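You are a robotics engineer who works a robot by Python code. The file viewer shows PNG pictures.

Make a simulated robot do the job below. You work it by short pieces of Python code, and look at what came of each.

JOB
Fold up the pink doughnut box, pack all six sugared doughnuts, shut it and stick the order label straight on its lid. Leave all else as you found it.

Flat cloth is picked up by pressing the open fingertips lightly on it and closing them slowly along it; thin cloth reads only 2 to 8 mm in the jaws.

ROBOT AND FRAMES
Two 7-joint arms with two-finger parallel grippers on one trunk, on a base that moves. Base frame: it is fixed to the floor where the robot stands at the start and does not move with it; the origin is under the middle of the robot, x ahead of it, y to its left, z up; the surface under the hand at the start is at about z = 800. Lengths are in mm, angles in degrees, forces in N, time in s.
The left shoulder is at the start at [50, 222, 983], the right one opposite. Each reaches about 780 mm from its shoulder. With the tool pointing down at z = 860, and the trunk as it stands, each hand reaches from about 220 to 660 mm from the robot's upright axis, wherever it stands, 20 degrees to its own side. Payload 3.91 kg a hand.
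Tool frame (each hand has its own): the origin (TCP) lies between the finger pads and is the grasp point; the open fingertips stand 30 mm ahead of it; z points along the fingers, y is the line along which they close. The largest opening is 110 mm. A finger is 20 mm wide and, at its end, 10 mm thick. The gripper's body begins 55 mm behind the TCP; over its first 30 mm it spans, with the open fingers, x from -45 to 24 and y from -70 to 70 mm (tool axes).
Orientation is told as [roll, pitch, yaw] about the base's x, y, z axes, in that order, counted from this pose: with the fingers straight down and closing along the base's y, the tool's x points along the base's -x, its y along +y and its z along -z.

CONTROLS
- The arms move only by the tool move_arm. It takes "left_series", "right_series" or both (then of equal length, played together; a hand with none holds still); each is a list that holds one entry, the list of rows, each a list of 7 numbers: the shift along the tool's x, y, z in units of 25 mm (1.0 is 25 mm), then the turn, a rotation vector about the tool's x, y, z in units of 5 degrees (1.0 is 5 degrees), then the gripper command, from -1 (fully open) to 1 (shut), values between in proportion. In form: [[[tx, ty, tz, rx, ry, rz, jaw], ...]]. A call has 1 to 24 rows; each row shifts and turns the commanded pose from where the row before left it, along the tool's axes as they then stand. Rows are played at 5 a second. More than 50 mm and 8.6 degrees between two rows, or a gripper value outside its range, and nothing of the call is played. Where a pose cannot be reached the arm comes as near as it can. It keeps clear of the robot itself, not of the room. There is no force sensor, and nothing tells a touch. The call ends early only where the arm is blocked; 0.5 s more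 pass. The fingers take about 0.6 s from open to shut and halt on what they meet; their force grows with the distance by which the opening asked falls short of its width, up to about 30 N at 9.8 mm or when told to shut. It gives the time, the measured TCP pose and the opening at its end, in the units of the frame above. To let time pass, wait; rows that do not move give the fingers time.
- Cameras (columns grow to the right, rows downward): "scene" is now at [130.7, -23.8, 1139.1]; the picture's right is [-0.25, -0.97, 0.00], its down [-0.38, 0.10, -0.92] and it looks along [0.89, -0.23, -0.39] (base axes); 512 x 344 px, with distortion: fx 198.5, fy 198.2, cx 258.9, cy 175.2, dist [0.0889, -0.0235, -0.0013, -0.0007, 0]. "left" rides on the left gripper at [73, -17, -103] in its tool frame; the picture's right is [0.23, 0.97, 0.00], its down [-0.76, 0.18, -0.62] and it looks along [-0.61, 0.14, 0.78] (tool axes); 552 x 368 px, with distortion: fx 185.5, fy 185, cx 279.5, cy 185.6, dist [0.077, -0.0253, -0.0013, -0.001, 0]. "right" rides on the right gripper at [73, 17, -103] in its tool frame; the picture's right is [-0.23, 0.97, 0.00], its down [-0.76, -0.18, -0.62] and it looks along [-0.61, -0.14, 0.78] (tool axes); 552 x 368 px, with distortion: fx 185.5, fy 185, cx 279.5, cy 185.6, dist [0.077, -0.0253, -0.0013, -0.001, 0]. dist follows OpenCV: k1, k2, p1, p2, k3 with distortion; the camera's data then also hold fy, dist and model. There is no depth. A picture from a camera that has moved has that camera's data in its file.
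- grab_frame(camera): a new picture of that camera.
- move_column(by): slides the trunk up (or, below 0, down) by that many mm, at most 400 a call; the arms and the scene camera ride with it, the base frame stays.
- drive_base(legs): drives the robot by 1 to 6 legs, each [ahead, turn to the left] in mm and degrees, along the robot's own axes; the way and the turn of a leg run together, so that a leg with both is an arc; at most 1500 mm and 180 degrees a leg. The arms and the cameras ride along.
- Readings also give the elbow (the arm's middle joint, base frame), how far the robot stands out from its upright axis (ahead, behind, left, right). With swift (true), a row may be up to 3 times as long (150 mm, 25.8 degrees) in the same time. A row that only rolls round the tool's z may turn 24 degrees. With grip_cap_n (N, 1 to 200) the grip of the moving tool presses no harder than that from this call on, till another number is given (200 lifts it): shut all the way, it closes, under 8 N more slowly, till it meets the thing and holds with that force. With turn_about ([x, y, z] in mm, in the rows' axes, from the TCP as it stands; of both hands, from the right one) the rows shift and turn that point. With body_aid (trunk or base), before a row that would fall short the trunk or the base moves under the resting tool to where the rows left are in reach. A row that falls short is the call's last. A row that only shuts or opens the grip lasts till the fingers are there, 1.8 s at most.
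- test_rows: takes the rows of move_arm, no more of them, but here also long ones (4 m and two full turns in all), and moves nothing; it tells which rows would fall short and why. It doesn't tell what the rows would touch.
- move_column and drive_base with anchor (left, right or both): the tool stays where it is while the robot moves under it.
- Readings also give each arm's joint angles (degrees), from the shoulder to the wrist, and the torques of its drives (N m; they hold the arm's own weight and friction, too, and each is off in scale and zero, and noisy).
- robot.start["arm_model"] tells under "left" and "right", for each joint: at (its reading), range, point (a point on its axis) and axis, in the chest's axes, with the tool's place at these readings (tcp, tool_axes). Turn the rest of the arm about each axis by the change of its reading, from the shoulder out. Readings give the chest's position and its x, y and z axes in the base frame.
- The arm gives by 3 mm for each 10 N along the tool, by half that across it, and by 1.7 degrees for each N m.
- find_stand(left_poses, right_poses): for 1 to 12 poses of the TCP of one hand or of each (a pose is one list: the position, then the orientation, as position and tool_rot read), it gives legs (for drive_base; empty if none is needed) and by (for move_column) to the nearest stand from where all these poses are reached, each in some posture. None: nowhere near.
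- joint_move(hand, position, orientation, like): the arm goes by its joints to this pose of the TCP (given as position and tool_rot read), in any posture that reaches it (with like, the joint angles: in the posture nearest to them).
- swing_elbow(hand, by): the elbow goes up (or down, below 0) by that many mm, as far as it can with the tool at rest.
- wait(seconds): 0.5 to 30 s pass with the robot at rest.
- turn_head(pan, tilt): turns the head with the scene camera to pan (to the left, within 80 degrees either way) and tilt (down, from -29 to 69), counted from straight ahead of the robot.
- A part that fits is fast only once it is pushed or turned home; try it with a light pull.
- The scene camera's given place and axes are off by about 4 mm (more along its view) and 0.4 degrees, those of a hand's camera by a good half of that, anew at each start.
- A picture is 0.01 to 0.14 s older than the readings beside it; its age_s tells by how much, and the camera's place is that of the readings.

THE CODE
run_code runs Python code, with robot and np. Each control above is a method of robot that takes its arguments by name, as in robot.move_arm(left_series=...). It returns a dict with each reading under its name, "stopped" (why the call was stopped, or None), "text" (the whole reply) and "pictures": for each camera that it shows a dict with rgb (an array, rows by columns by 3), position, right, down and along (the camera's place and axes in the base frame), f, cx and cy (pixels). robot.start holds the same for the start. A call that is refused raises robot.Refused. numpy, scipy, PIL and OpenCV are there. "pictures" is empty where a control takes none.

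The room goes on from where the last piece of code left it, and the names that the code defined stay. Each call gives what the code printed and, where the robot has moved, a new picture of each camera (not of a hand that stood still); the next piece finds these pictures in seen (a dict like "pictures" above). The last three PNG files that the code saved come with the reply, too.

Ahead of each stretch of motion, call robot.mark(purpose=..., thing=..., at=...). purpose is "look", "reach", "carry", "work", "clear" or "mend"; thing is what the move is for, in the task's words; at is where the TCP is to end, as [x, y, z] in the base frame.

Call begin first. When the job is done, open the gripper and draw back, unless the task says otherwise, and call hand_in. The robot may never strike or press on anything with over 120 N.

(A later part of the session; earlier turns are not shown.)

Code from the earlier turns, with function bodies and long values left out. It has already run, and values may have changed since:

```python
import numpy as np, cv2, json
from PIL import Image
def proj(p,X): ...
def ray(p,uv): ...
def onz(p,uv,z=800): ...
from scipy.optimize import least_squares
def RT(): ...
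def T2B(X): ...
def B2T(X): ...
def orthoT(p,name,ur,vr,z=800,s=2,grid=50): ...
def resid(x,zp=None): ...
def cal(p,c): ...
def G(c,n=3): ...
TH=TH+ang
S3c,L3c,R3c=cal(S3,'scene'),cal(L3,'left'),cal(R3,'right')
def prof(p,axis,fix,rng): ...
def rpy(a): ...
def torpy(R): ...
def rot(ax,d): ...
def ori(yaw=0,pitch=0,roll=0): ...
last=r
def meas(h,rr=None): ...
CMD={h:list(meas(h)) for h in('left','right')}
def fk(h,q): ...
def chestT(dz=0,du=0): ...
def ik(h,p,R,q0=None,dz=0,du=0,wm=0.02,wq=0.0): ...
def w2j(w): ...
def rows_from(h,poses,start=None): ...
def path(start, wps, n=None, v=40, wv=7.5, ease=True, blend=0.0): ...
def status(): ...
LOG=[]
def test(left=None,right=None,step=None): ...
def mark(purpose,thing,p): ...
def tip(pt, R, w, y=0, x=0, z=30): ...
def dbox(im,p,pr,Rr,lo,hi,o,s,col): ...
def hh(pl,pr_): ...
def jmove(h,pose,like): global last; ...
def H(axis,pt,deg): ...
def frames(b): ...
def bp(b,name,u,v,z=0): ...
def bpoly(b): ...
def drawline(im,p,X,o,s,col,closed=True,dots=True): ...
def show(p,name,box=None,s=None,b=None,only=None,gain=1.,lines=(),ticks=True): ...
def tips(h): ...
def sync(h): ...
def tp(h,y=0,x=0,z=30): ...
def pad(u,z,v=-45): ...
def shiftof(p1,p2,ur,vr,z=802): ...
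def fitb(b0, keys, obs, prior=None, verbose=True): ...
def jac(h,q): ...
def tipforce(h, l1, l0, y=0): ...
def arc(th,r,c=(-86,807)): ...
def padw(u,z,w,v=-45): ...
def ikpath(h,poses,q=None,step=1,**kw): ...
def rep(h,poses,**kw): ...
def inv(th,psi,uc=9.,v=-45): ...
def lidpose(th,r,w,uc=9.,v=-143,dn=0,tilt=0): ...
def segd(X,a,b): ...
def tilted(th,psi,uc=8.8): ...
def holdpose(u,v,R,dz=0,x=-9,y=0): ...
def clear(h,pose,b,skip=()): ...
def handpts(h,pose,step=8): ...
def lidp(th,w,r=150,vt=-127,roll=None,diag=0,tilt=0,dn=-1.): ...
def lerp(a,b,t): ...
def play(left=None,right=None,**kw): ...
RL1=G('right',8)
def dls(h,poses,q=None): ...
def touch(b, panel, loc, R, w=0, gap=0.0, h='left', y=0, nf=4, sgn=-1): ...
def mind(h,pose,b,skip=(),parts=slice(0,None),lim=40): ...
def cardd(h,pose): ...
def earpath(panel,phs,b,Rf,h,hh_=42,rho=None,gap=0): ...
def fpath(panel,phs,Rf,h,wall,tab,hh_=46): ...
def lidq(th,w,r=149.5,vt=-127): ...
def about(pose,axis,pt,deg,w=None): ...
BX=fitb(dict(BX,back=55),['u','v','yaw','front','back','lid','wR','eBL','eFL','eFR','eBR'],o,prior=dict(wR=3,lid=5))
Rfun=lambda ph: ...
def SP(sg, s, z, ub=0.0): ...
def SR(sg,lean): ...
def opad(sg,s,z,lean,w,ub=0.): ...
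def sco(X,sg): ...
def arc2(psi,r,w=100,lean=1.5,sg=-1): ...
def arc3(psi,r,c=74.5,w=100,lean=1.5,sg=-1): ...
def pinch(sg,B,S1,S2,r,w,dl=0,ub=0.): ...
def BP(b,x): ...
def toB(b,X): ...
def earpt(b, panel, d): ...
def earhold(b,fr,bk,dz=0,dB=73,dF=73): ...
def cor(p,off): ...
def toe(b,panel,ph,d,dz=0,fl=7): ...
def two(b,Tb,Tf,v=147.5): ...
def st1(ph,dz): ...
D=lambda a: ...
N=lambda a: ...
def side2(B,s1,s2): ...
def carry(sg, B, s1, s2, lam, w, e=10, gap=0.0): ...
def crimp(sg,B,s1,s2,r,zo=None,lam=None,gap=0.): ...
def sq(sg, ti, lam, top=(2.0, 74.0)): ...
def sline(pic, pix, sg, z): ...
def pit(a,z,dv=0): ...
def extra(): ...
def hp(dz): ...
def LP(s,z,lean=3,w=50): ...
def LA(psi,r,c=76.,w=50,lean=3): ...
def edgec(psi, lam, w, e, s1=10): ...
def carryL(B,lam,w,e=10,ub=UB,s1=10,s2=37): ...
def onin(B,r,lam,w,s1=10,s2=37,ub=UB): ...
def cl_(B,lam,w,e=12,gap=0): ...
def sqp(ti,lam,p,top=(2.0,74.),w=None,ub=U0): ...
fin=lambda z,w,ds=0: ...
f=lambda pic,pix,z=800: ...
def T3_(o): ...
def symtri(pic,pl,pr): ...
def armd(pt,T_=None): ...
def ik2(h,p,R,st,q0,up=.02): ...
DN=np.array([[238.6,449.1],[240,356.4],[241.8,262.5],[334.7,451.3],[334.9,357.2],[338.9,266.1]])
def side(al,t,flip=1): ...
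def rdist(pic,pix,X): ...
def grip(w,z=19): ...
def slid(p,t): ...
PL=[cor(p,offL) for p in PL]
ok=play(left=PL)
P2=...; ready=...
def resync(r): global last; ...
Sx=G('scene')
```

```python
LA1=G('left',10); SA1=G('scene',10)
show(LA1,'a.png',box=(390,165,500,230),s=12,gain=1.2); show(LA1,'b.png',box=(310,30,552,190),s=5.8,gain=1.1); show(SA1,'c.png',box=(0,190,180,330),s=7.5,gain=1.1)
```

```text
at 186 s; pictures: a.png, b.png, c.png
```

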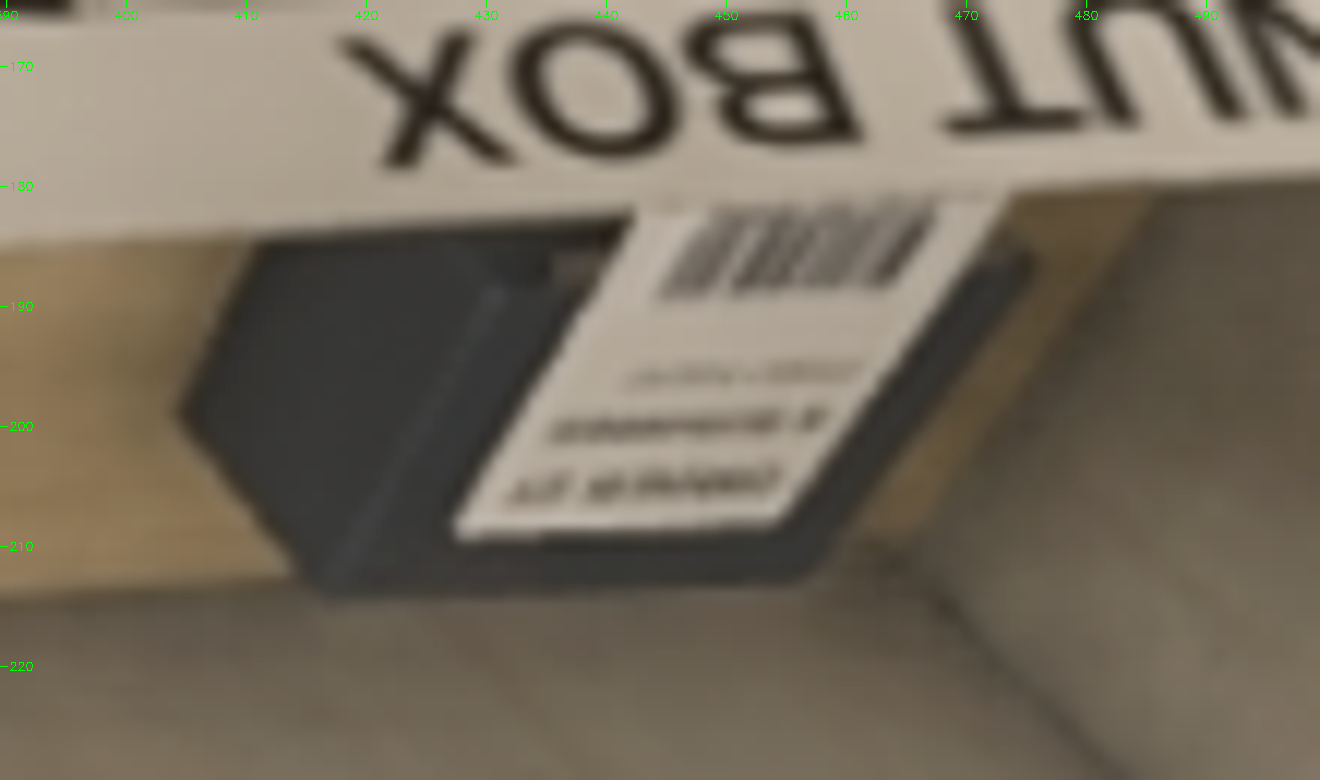

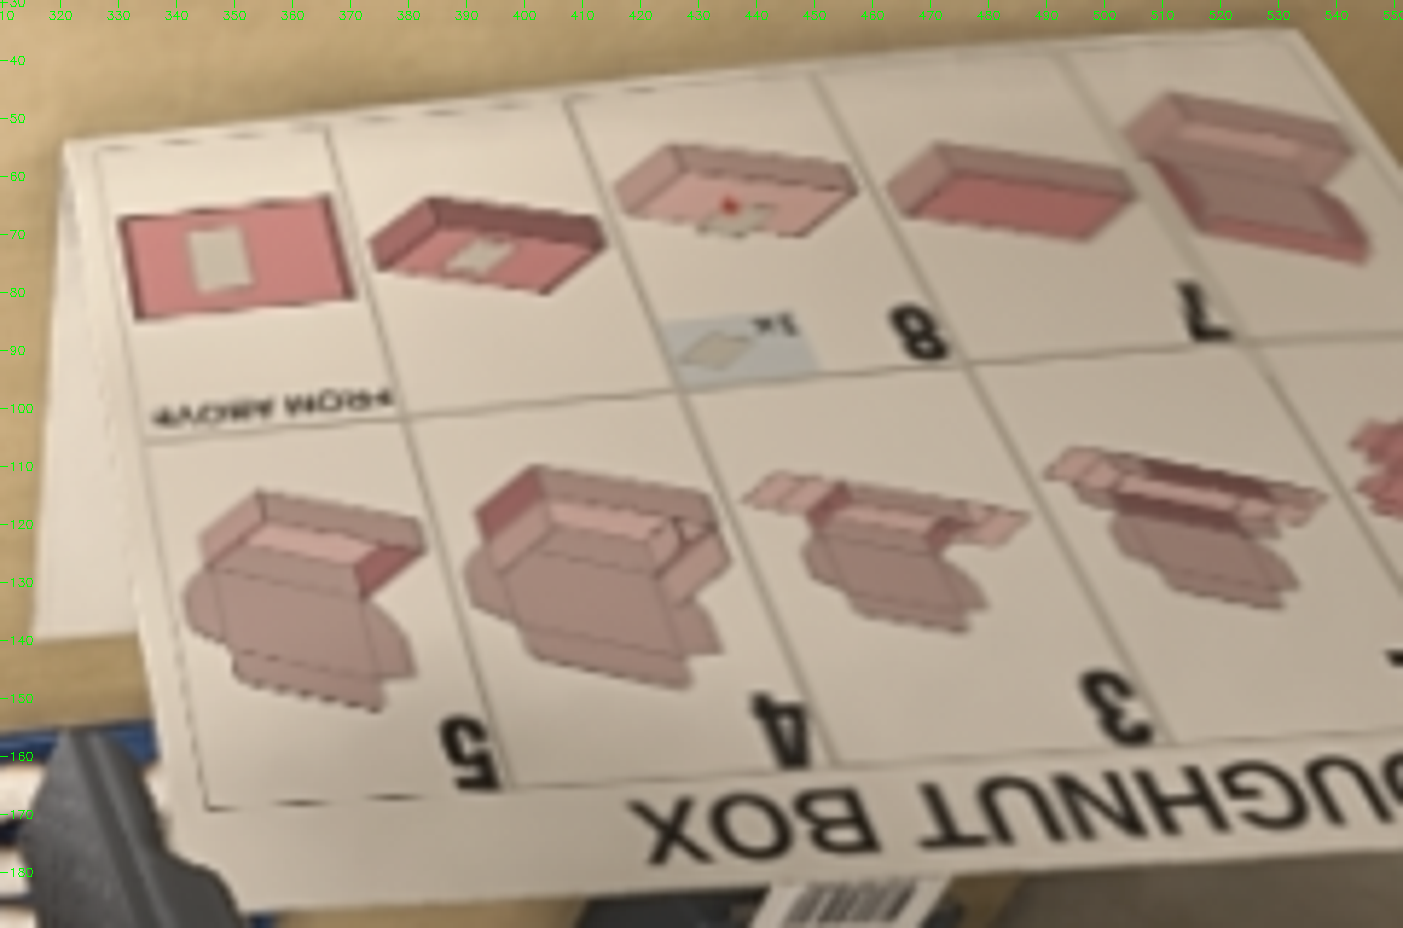

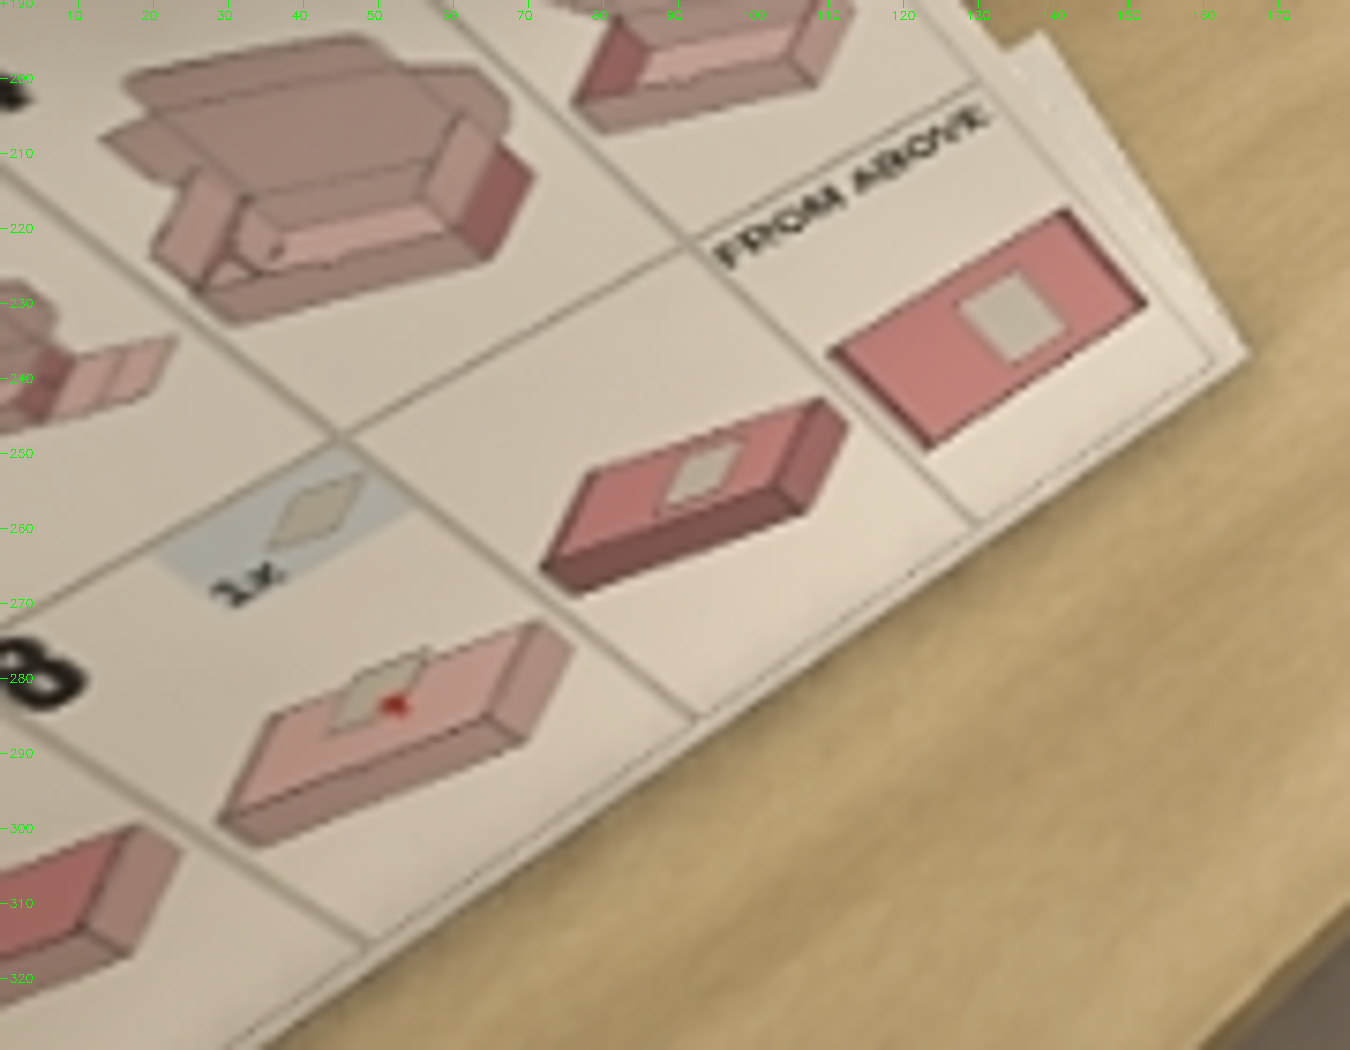

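```python
def onplane(pic,pix,P0,n):
    o=B2T(pic['position']); d=ray(pic,pix)@RT(); return o+d*(((np.array(P0)-o)@n)/(d@n))[:,None]
e2=np.array([145,0,264.]); e2/=np.linalg.norm(e2); e1=np.array([0,-1.,0]); nC=np.cross(e1,e2); PC=np.array([-47,370,800.])
def cardrect(pic,x0,x1,y0,y1,s):
    X,Y=np.meshgrid(np.arange(x0,x1,1/s),np.arange(y1,y0,-1/s)); P=PC+X.ravel()[:,None]*e1+Y.ravel()[:,None]*e2
    uv=proj(pic,T2B(P)).astype(np.float32); return cv2.remap(pic['rgb'],uv[:,0].reshape(X.shape),uv[:,1].reshape(X.shape),cv2.INTER_CUBIC)
Image.fromarray(np.hstack([cardrect(p,-95,5,20,110,4.6) for p in(SA1,LA1,S3c)])).save('a.png')
for pic,lid,lab in((SA1,[(109.7,236.7),(141.7,217.3),(152.5,230),(123.3,249.7)],[(126.8,230.7),(135.3,225.5),(142.2,233.5),(133.8,238.6)]),(LA1,[(370.5,81),(332.7,85),(330,66.7),(366.3,63)],[(353.5,79.3),(343.7,80.3),(341.8,69.3),(351.3,68.4)])):
    f=lambda px:(onplane(pic,px,PC,nC)-PC)@np.c_[e1,e2]; A,B_=f(lid),f(lab); sc=284/((A[1,0]+A[2,0]-A[0,0]-A[3,0])/2)
    print('lid',np.ptp(A*sc,axis=0).round(),'label size',((B_[1,0]+B_[2,0]-B_[0,0]-B_[3,0])/2*sc).round(),((B_[0,1]+B_[1,1]-B_[2,1]-B_[3,1])/2*sc).round(),'offset',((B_.mean(0)-A.mean(0))*sc).round())
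print('label rear right',T3_([(RL1,(367.7,72.3)),(LA1,(427.3,209.5))]),'rear left',T3_([(RL1,(361,70)),(LA1,(454,208.3))]))
print('holder',T3_([(RL1,(375,73.2)),(LA1,(416.5,214.3)),(S3c,(31,21.7))]),T3_([(RL1,(348.5,75.5)),(LA1,(430.5,188.5))]),T3_([(RL1,(365,69.7)),(LA1,(456.5,213))]))
print(f(0) if 0 else B2T(onz(LA1,[(427.3,209.5),(454,208.3),(442.5,181.7),(473.5,180.3),(430.5,188.5),(475.5,186.3),(416.5,214.3),(456.5,213)],875)).round(1))
```

```text
lid [286. 194.] label size 78.0 113.0 offset [18. -3.]
lid [292. 217.] label size 74.0 122.0 offset [16.  2.]
label rear right (array([371.3, 695.2, 876.7]), [[0.2, -0.2], [0.0, -0.2]]) rear left (array([367.6, 765.4, 879. ]), [[0.6, -0.5], [0.1, -0.9]])
holder (array([394.6, 673.7, 873.3]), [[0.2, -0.0], [-0.2, -0.2], [-0.5, -0.3]]) (array([284.6, 672.9, 876.4]), [[0.4, -0.3], [0.1, -0.6]]) (array([393.4, 785.6, 875.6]), [[0.6, -0.5], [0.0, -0.9]])
[[374.3 697.2 875. ]
 [376.1 771.5 875. ]
 [266.4 696.5 875. ]
 [269.9 773.1 875. ]
 [288.1 674.9 875. ]
 [292.2 788.8 875. ]
 [393.6 673.  875. ]
 [398.3 788.  875. ]]
at 186 s; pictures: a.png
```

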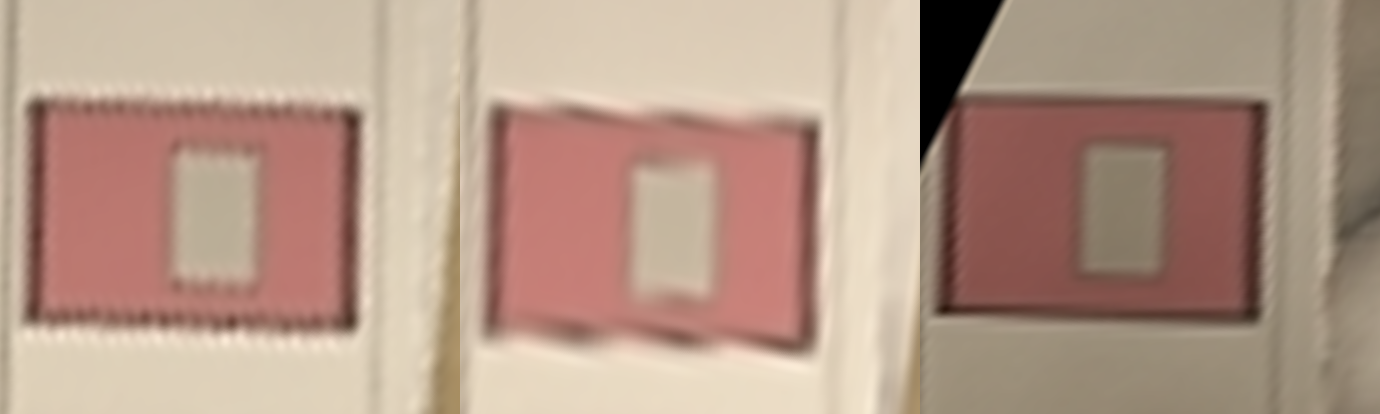

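```python
mark('reach','doughnuts on the tray: drive to the packing stand',[80,185,1189])
resync(robot.drive_base(legs=[[142,-1.6]])); status(); print(last['text'][-400:])
Sx=G('scene'); Lx=G('left'); show(Sx,'s.png',b=BX); show(Lx,'l.png',gain=1.1)
```

```text
robot T [-359.  314.    0.] -45.1 stands out [459.0, 293.0, 493.0, 574.0] trunk [-480.0, 3.0] None
left p [  79.7  173.  1188.6] rpy [  0.3   0.2 -20.5] w 60.4 | meas-cmd [0. 0. 0.] [0. 0. 0.] q [ 138   45 -124  105  -58   85 -106] elb [  82.  462. 1394.]
right p [-371.9 -109.8 1186.5] rpy [  0.4  -0.1 -55.8] w 40.4 | meas-cmd [0. 0. 0.] [0. 0. 0.] q [ 126   79  -96  128  -66  108 -116] elb [-646. -126. 1279.]
t 187.3 chest [-361.  312. 1236.] stopped None
116.5]
right_joint torques: [4.72, -3.93, 3.07, -2.61, 0.02, -0.12, 0.04]
right_elbow: [-99.7, -567.7, 1278.7]
trunk travel left (down, up): [-480.0, 3.0]
robot x, y, heading: [247.4, -173.8, -53.3]
stands out: [459.0, 293.0, 493.0, 574.0]
chest position: [244.8, -175.3, 1236.4]
chest axes: [[0.5994, -0.8005, -0.0006], [0.8005, 0.5994, -0.0002], [0.0005, -0.0004, 1.0]]
head pan, tilt: [-0.1, 52.0]
at 187 s; pictures: scene, right, left, s.png, l.png
```

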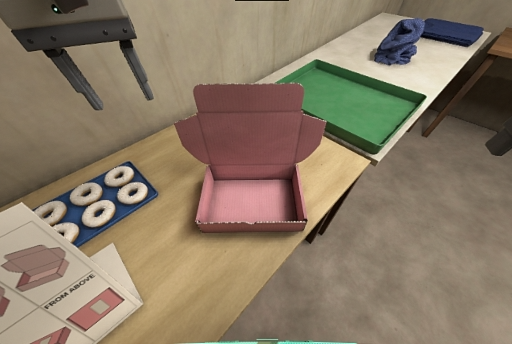

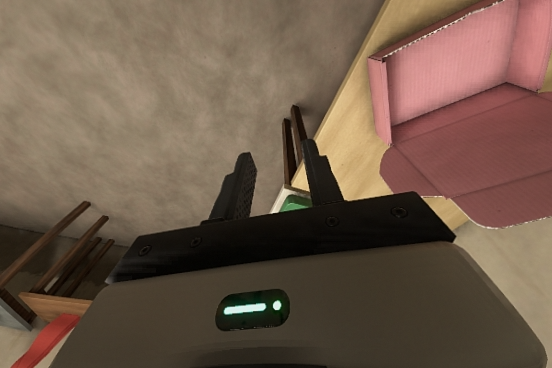

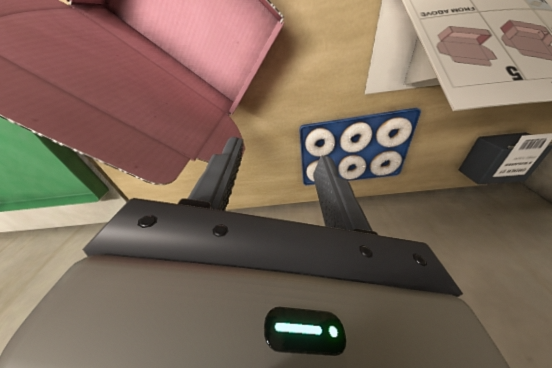

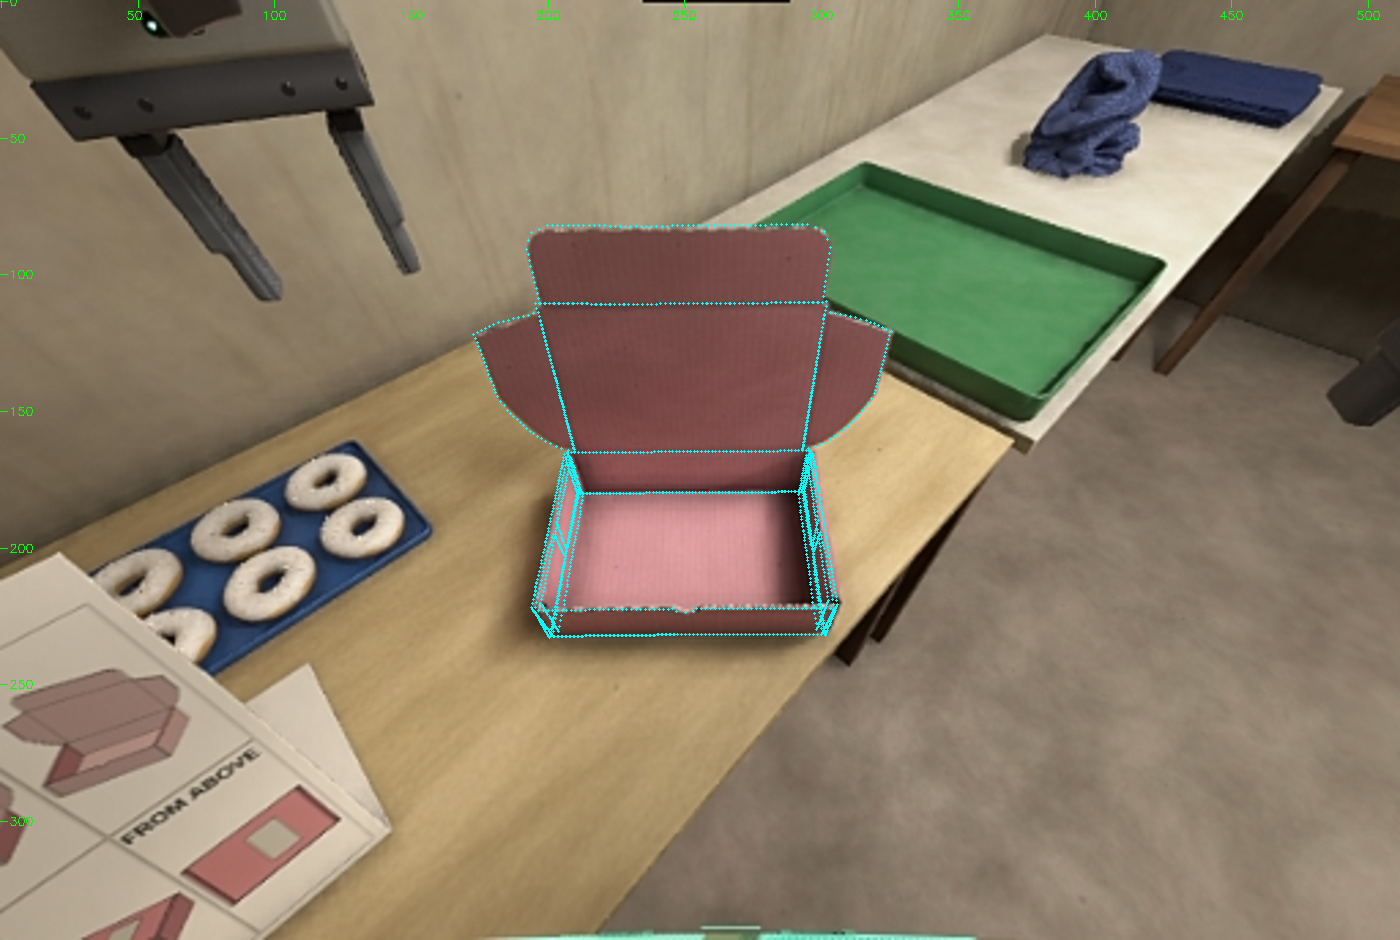

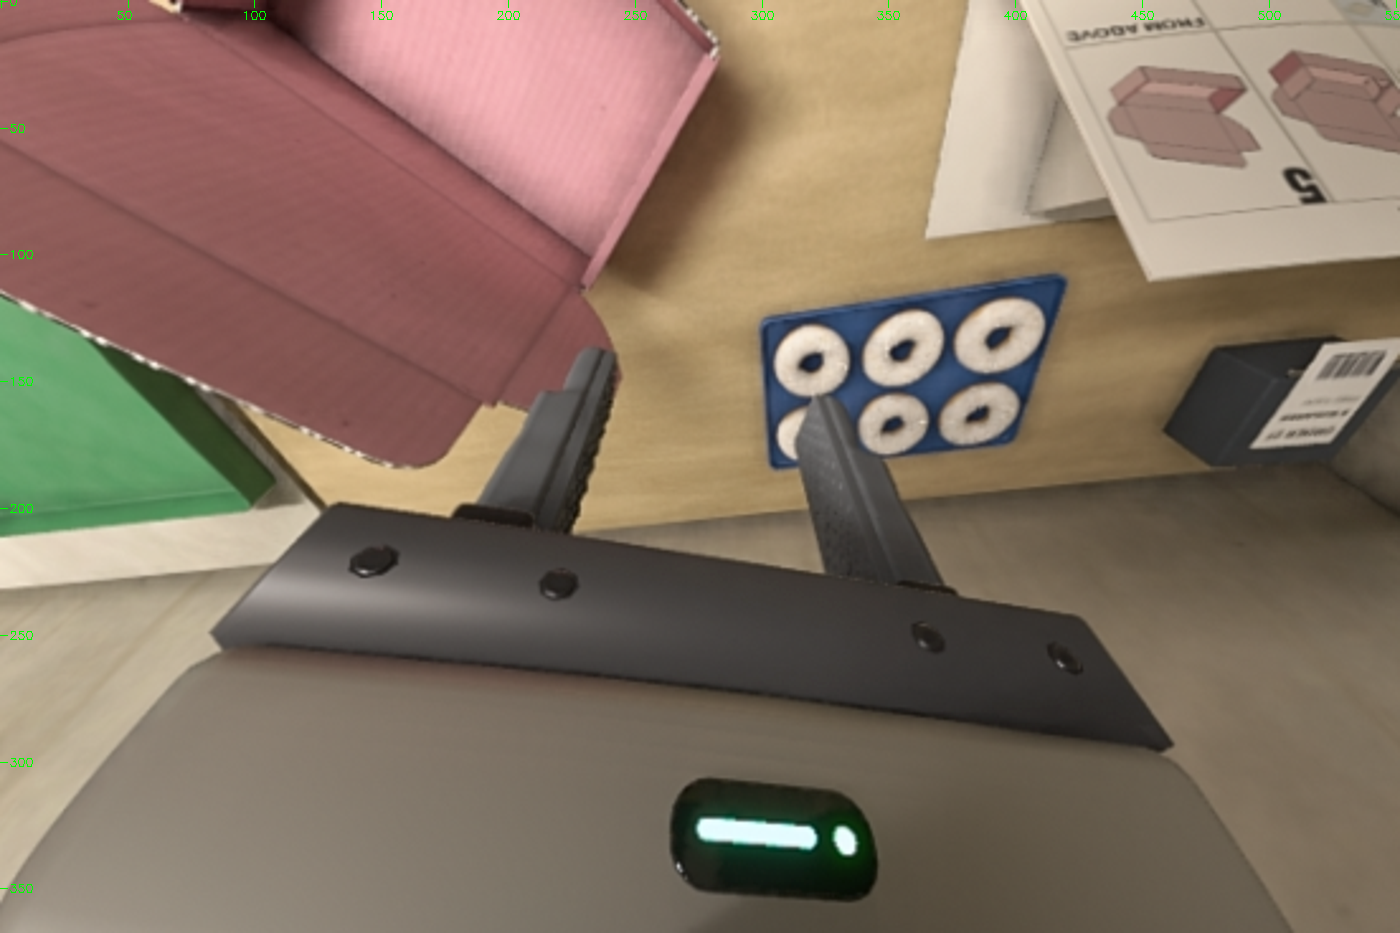

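```python
LB1=G('left',10); SB1=G('scene',10)
a=orthoT(LB1,None,(180,400),(200,510),z=817,s=3,grid=50); b=orthoT(SB1,None,(180,400),(200,510),z=817,s=3,grid=50)
Image.fromarray(np.vstack([a,b])).save('a.png')
def dfit(pic,c,z=816.5,r0=28,r1=50,thr=None):
    # outline of a doughnut against the blue tray, radial search in the plane of its equator
    ang=np.radians(np.arange(0,360,6)); rr=np.arange(r0,r1,.25); P=np.stack([c[0]+np.outer(np.cos(ang),rr),c[1]+np.outer(np.sin(ang),rr)],-1)
    uv=proj(pic,T2B(np.c_[P.reshape(-1,2),np.full(P.size//2,z)])).astype(np.float32).reshape(len(ang),len(rr),2)
    I=cv2.remap(pic['rgb'].astype(np.float32),uv[...,0],uv[...,1],cv2.INTER_LINEAR); g=I[...,0]-.6*I[...,2]; out=[]
    o=B2T(pic['position'])
    for i,an in enumerate(ang):
        hi=np.median(g[i,:12]); lo=g[i].min()
        if hi<45 or lo>5: continue
        j=np.argmax(g[i]<(hi+lo)/2)
        if j>0: out.append(P[i,j])
    out=np.array(out); d=np.c_[out,np.full(len(out),z)]-o; d/=np.linalg.norm(d,axis=1)[:,None]
    # torus silhouette: ray's least distance to the tube's centre circle equals the tube radius
    th=np.radians(np.arange(0,360,2))
    def res(x):
        Cc=np.c_[x[0]+x[2]*np.cos(th),x[1]+x[2]*np.sin(th),np.full(len(th),z)]-o
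        return np.linalg.norm(np.cross(Cc[None],d[:,None]),axis=2).min(1)-13.5
    s=least_squares(res,[c[0],c[1],25],loss='soft_l1',f_scale=.7); return s.x[:2].round(1),round(2*(s.x[2]+13.5),1),len(out),s.fun.std().round(1)
for k in range(6):
    try: print(k,dfit(LB1,DN[k]),dfit(SB1,DN[k]))
    except Exception as e: print(k,e)
show(SB1,'b.png',box=(180,150,320,245),s=9,b=None,gain=1.3); show(LB1,'c.png',box=(40,0,300,200),s=5,b=BX,gain=1.2)
```

```text
0 (array([238.7, 448.4]), np.float64(78.8), 60, np.float64(0.8)) (array([239.1, 445.2]), np.float64(72.4), 24, np.float64(0.2))
1 (array([239.3, 355. ]), np.float64(79.6), 60, np.float64(1.0)) (array([240.5, 356. ]), np.float64(78.6), 52, np.float64(1.0))
2 (array([240.1, 261. ]), np.float64(79.0), 55, np.float64(1.1)) (array([242.3, 262. ]), np.float64(78.3), 48, np.float64(0.9))
3 (array([333.3, 449.4]), np.float64(80.1), 48, np.float64(1.1)) (array([336.8, 450.6]), np.float64(79.7), 20, np.float64(0.3))
4 (array([333.5, 355.3]), np.float64(78.3), 33, np.float64(0.3)) (array([335., 357.]), np.float64(77.0), 39, np.float64(0.4))
5 (array([330.8, 282.8]), np.float64(177.7), 9, np.float64(0.1)) (array([335. , 262.8]), np.float64(80.7), 34, np.float64(1.0))
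at 187 s; pictures: a.png, b.png, c.png
```

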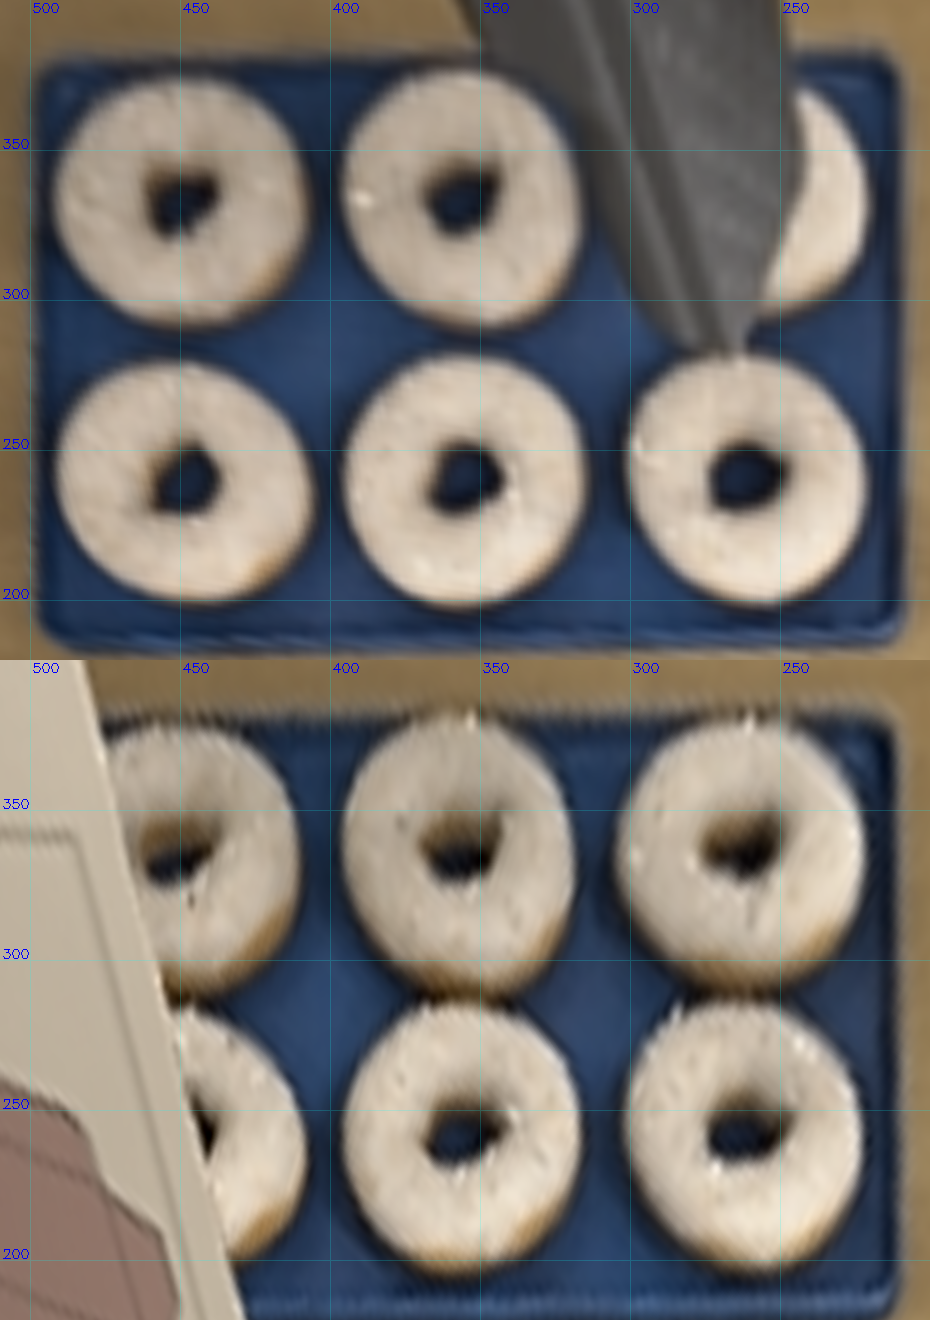

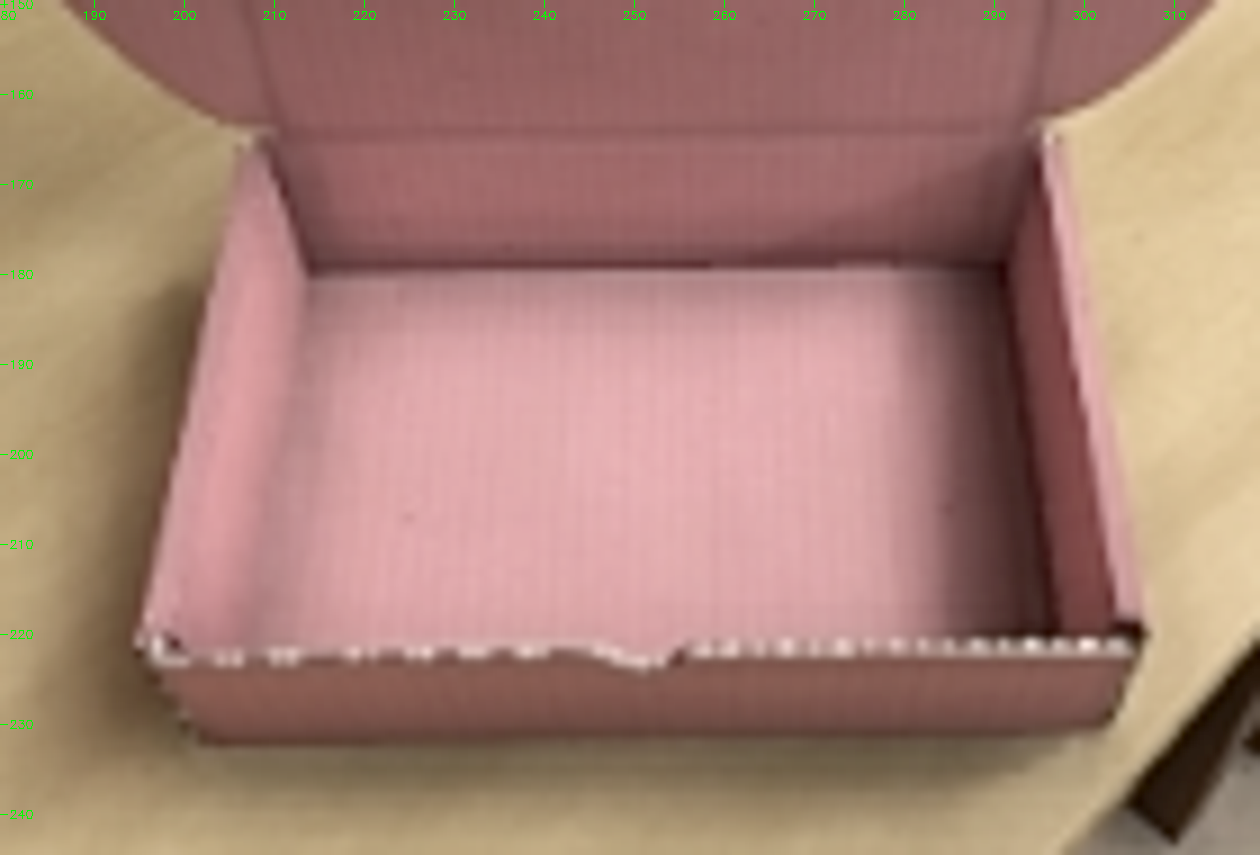

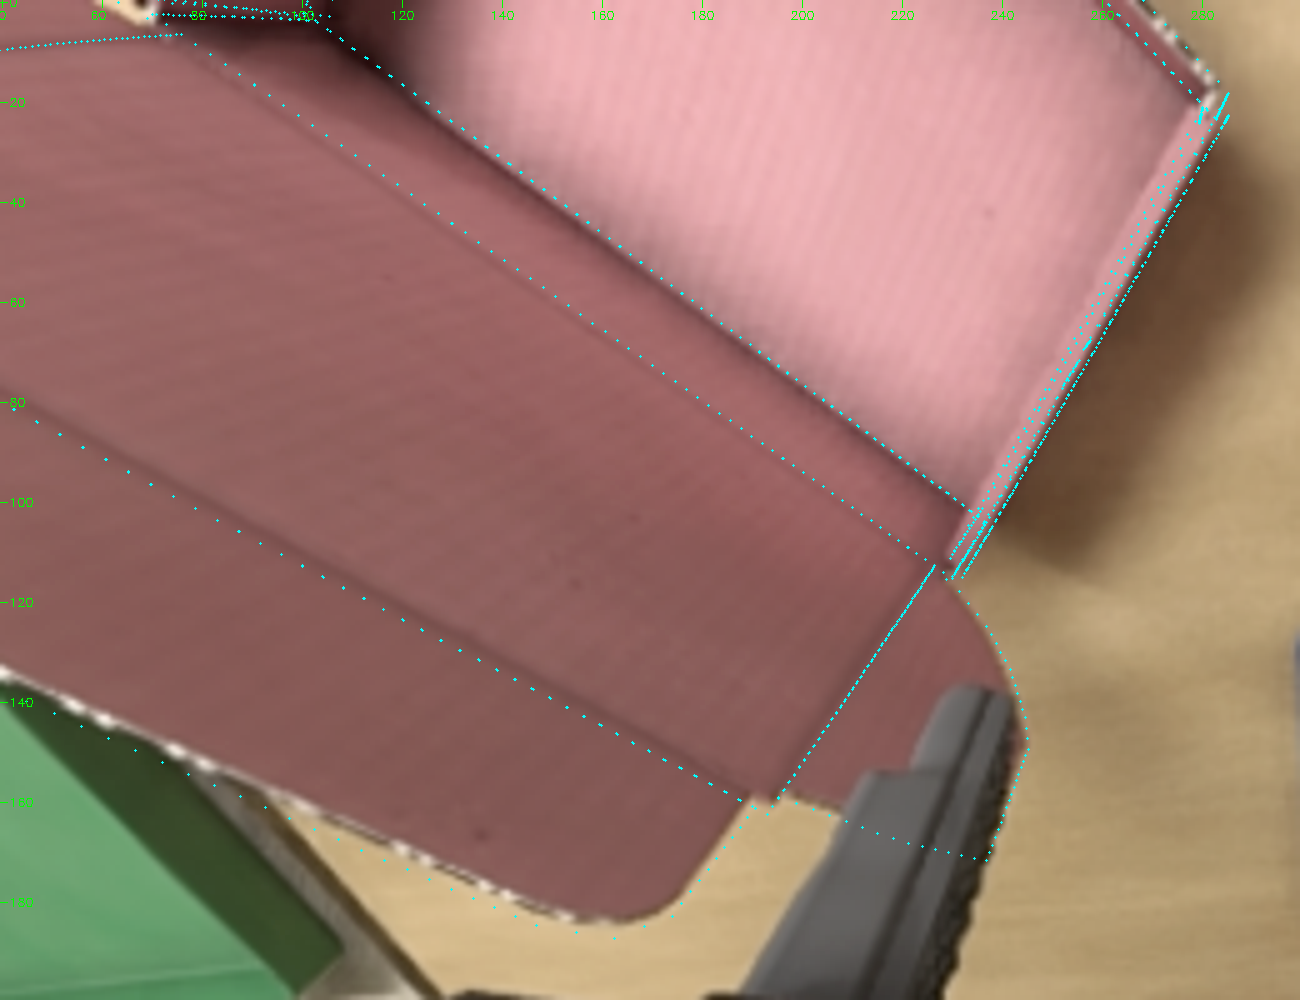

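```python
DN=np.array([[238.7,448.7],[239.6,355.3],[240.7,261.4],[333.7,449.8],[333.9,355.8],[335,262.3]])
print('tray corner top',T3_([(RL1,(358,134.3)),(S3c,(182.8,82.7)),(LB1,(301,126.5))]),T3_([(RL1,(333.7,105.7)),(S3c,(69.7,78.3)),(LB1,(418.7,109.7))]),T3_([(RL1,(436,126.3)),(S3c,(195,52)),(LB1,(304.5,183.5))]))
ob=[(SB1,'base',(-92.4,138.8,-1),(201.3,232.2)),(SB1,'base',(-92.4,-138.8,-1),(302,231)),(SB1,'front',(-164.5,137.7),(196.8,222.7)),(SB1,'front',(-164.5,-137.7),(305.3,221.7)),(SB1,'base',(90.2,132.5,1),(213.5,179.7)),(SB1,'base',(90.2,-132.5,1),(291.3,179)),
    (SB1,'lid',(164.3,129.5),(209.7,164.7)),(SB1,'lid',(164.3,-129.5),(295,164)),(SB1,'wL',(314,193.5),(174.7,122.5)),(SB1,'wR',(314,-193.5),(326,121)),
    (LB1,'front',(-164.5,137.7),(282.7,17.3)),(LB1,'flap',(344.5,126),(189.7,158.3)),(LB1,'lid',(164.3,129.5),(226,112.3)),(LB1,'base',(90.2,132,1),(90.2,-132,1),(160,49)),(LB1,'base',(90.2,132,1),(90.2,-132,1),(220,90.7))]
b=fitb(BX,['u','v','yaw','front','back','lid'],ob); b2=fitb(BX,['u','v','yaw','front','back','lid'],ob[:10]); b3=fitb(BX,['u','v','yaw','lid'],ob[10:],prior=dict(yaw=1))
show(SB1,'b.png',box=(165,75,340,245),s=6,b=b,gain=1.3)
```

```text
tray corner top (array([190.6, 211.4, 811.4]), [[0.8, 0.2], [-1.5, -0.2], [-1.0, -0.2]]) (array([190.7, 495.9, 811.1]), [[0.5, -0.7], [0.2, 0.9], [-0.3, -0.2]]) (array([380.8, 213.7, 812.9]), [[-0.4, 0.8], [-0.7, -0.7], [-0.3, 0.1]])
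{'u': -42.5, 'v': 24.7, 'yaw': -44.8, 'front': 85.8, 'back': 87.8, 'lid': -2.8} res [ 1.4  0.1 -0.6  0.1 -0.7 -0.2  0.6 -0.6  0.2  0.   0.6 -0.2  0.8  0.2 -1.3  0.  -1.4 -0.1  0.5  0.   0.6 -0.   0.1  0.3 -0.6 -0.3 -1.   0.8]
{'u': -42.4, 'v': 24.9, 'yaw': -44.9, 'front': 85.2, 'back': 87.8, 'lid': -3.4} res [ 1.3  0.1 -0.7  0.2 -0.9 -0.   0.5 -0.2  0.2 -0.   0.6 -0.1  0.8  0.2 -1.3  0.1 -1.2 -0.4  0.4 -0.2]
{'u': -42.5, 'v': 24.2, 'yaw': -44.6, 'lid': -1.2} res [ 0.2 -0.2  0.3  0.1 -0.9  0.2 -0.9  0.8]
at 187 s; pictures: b.png
```

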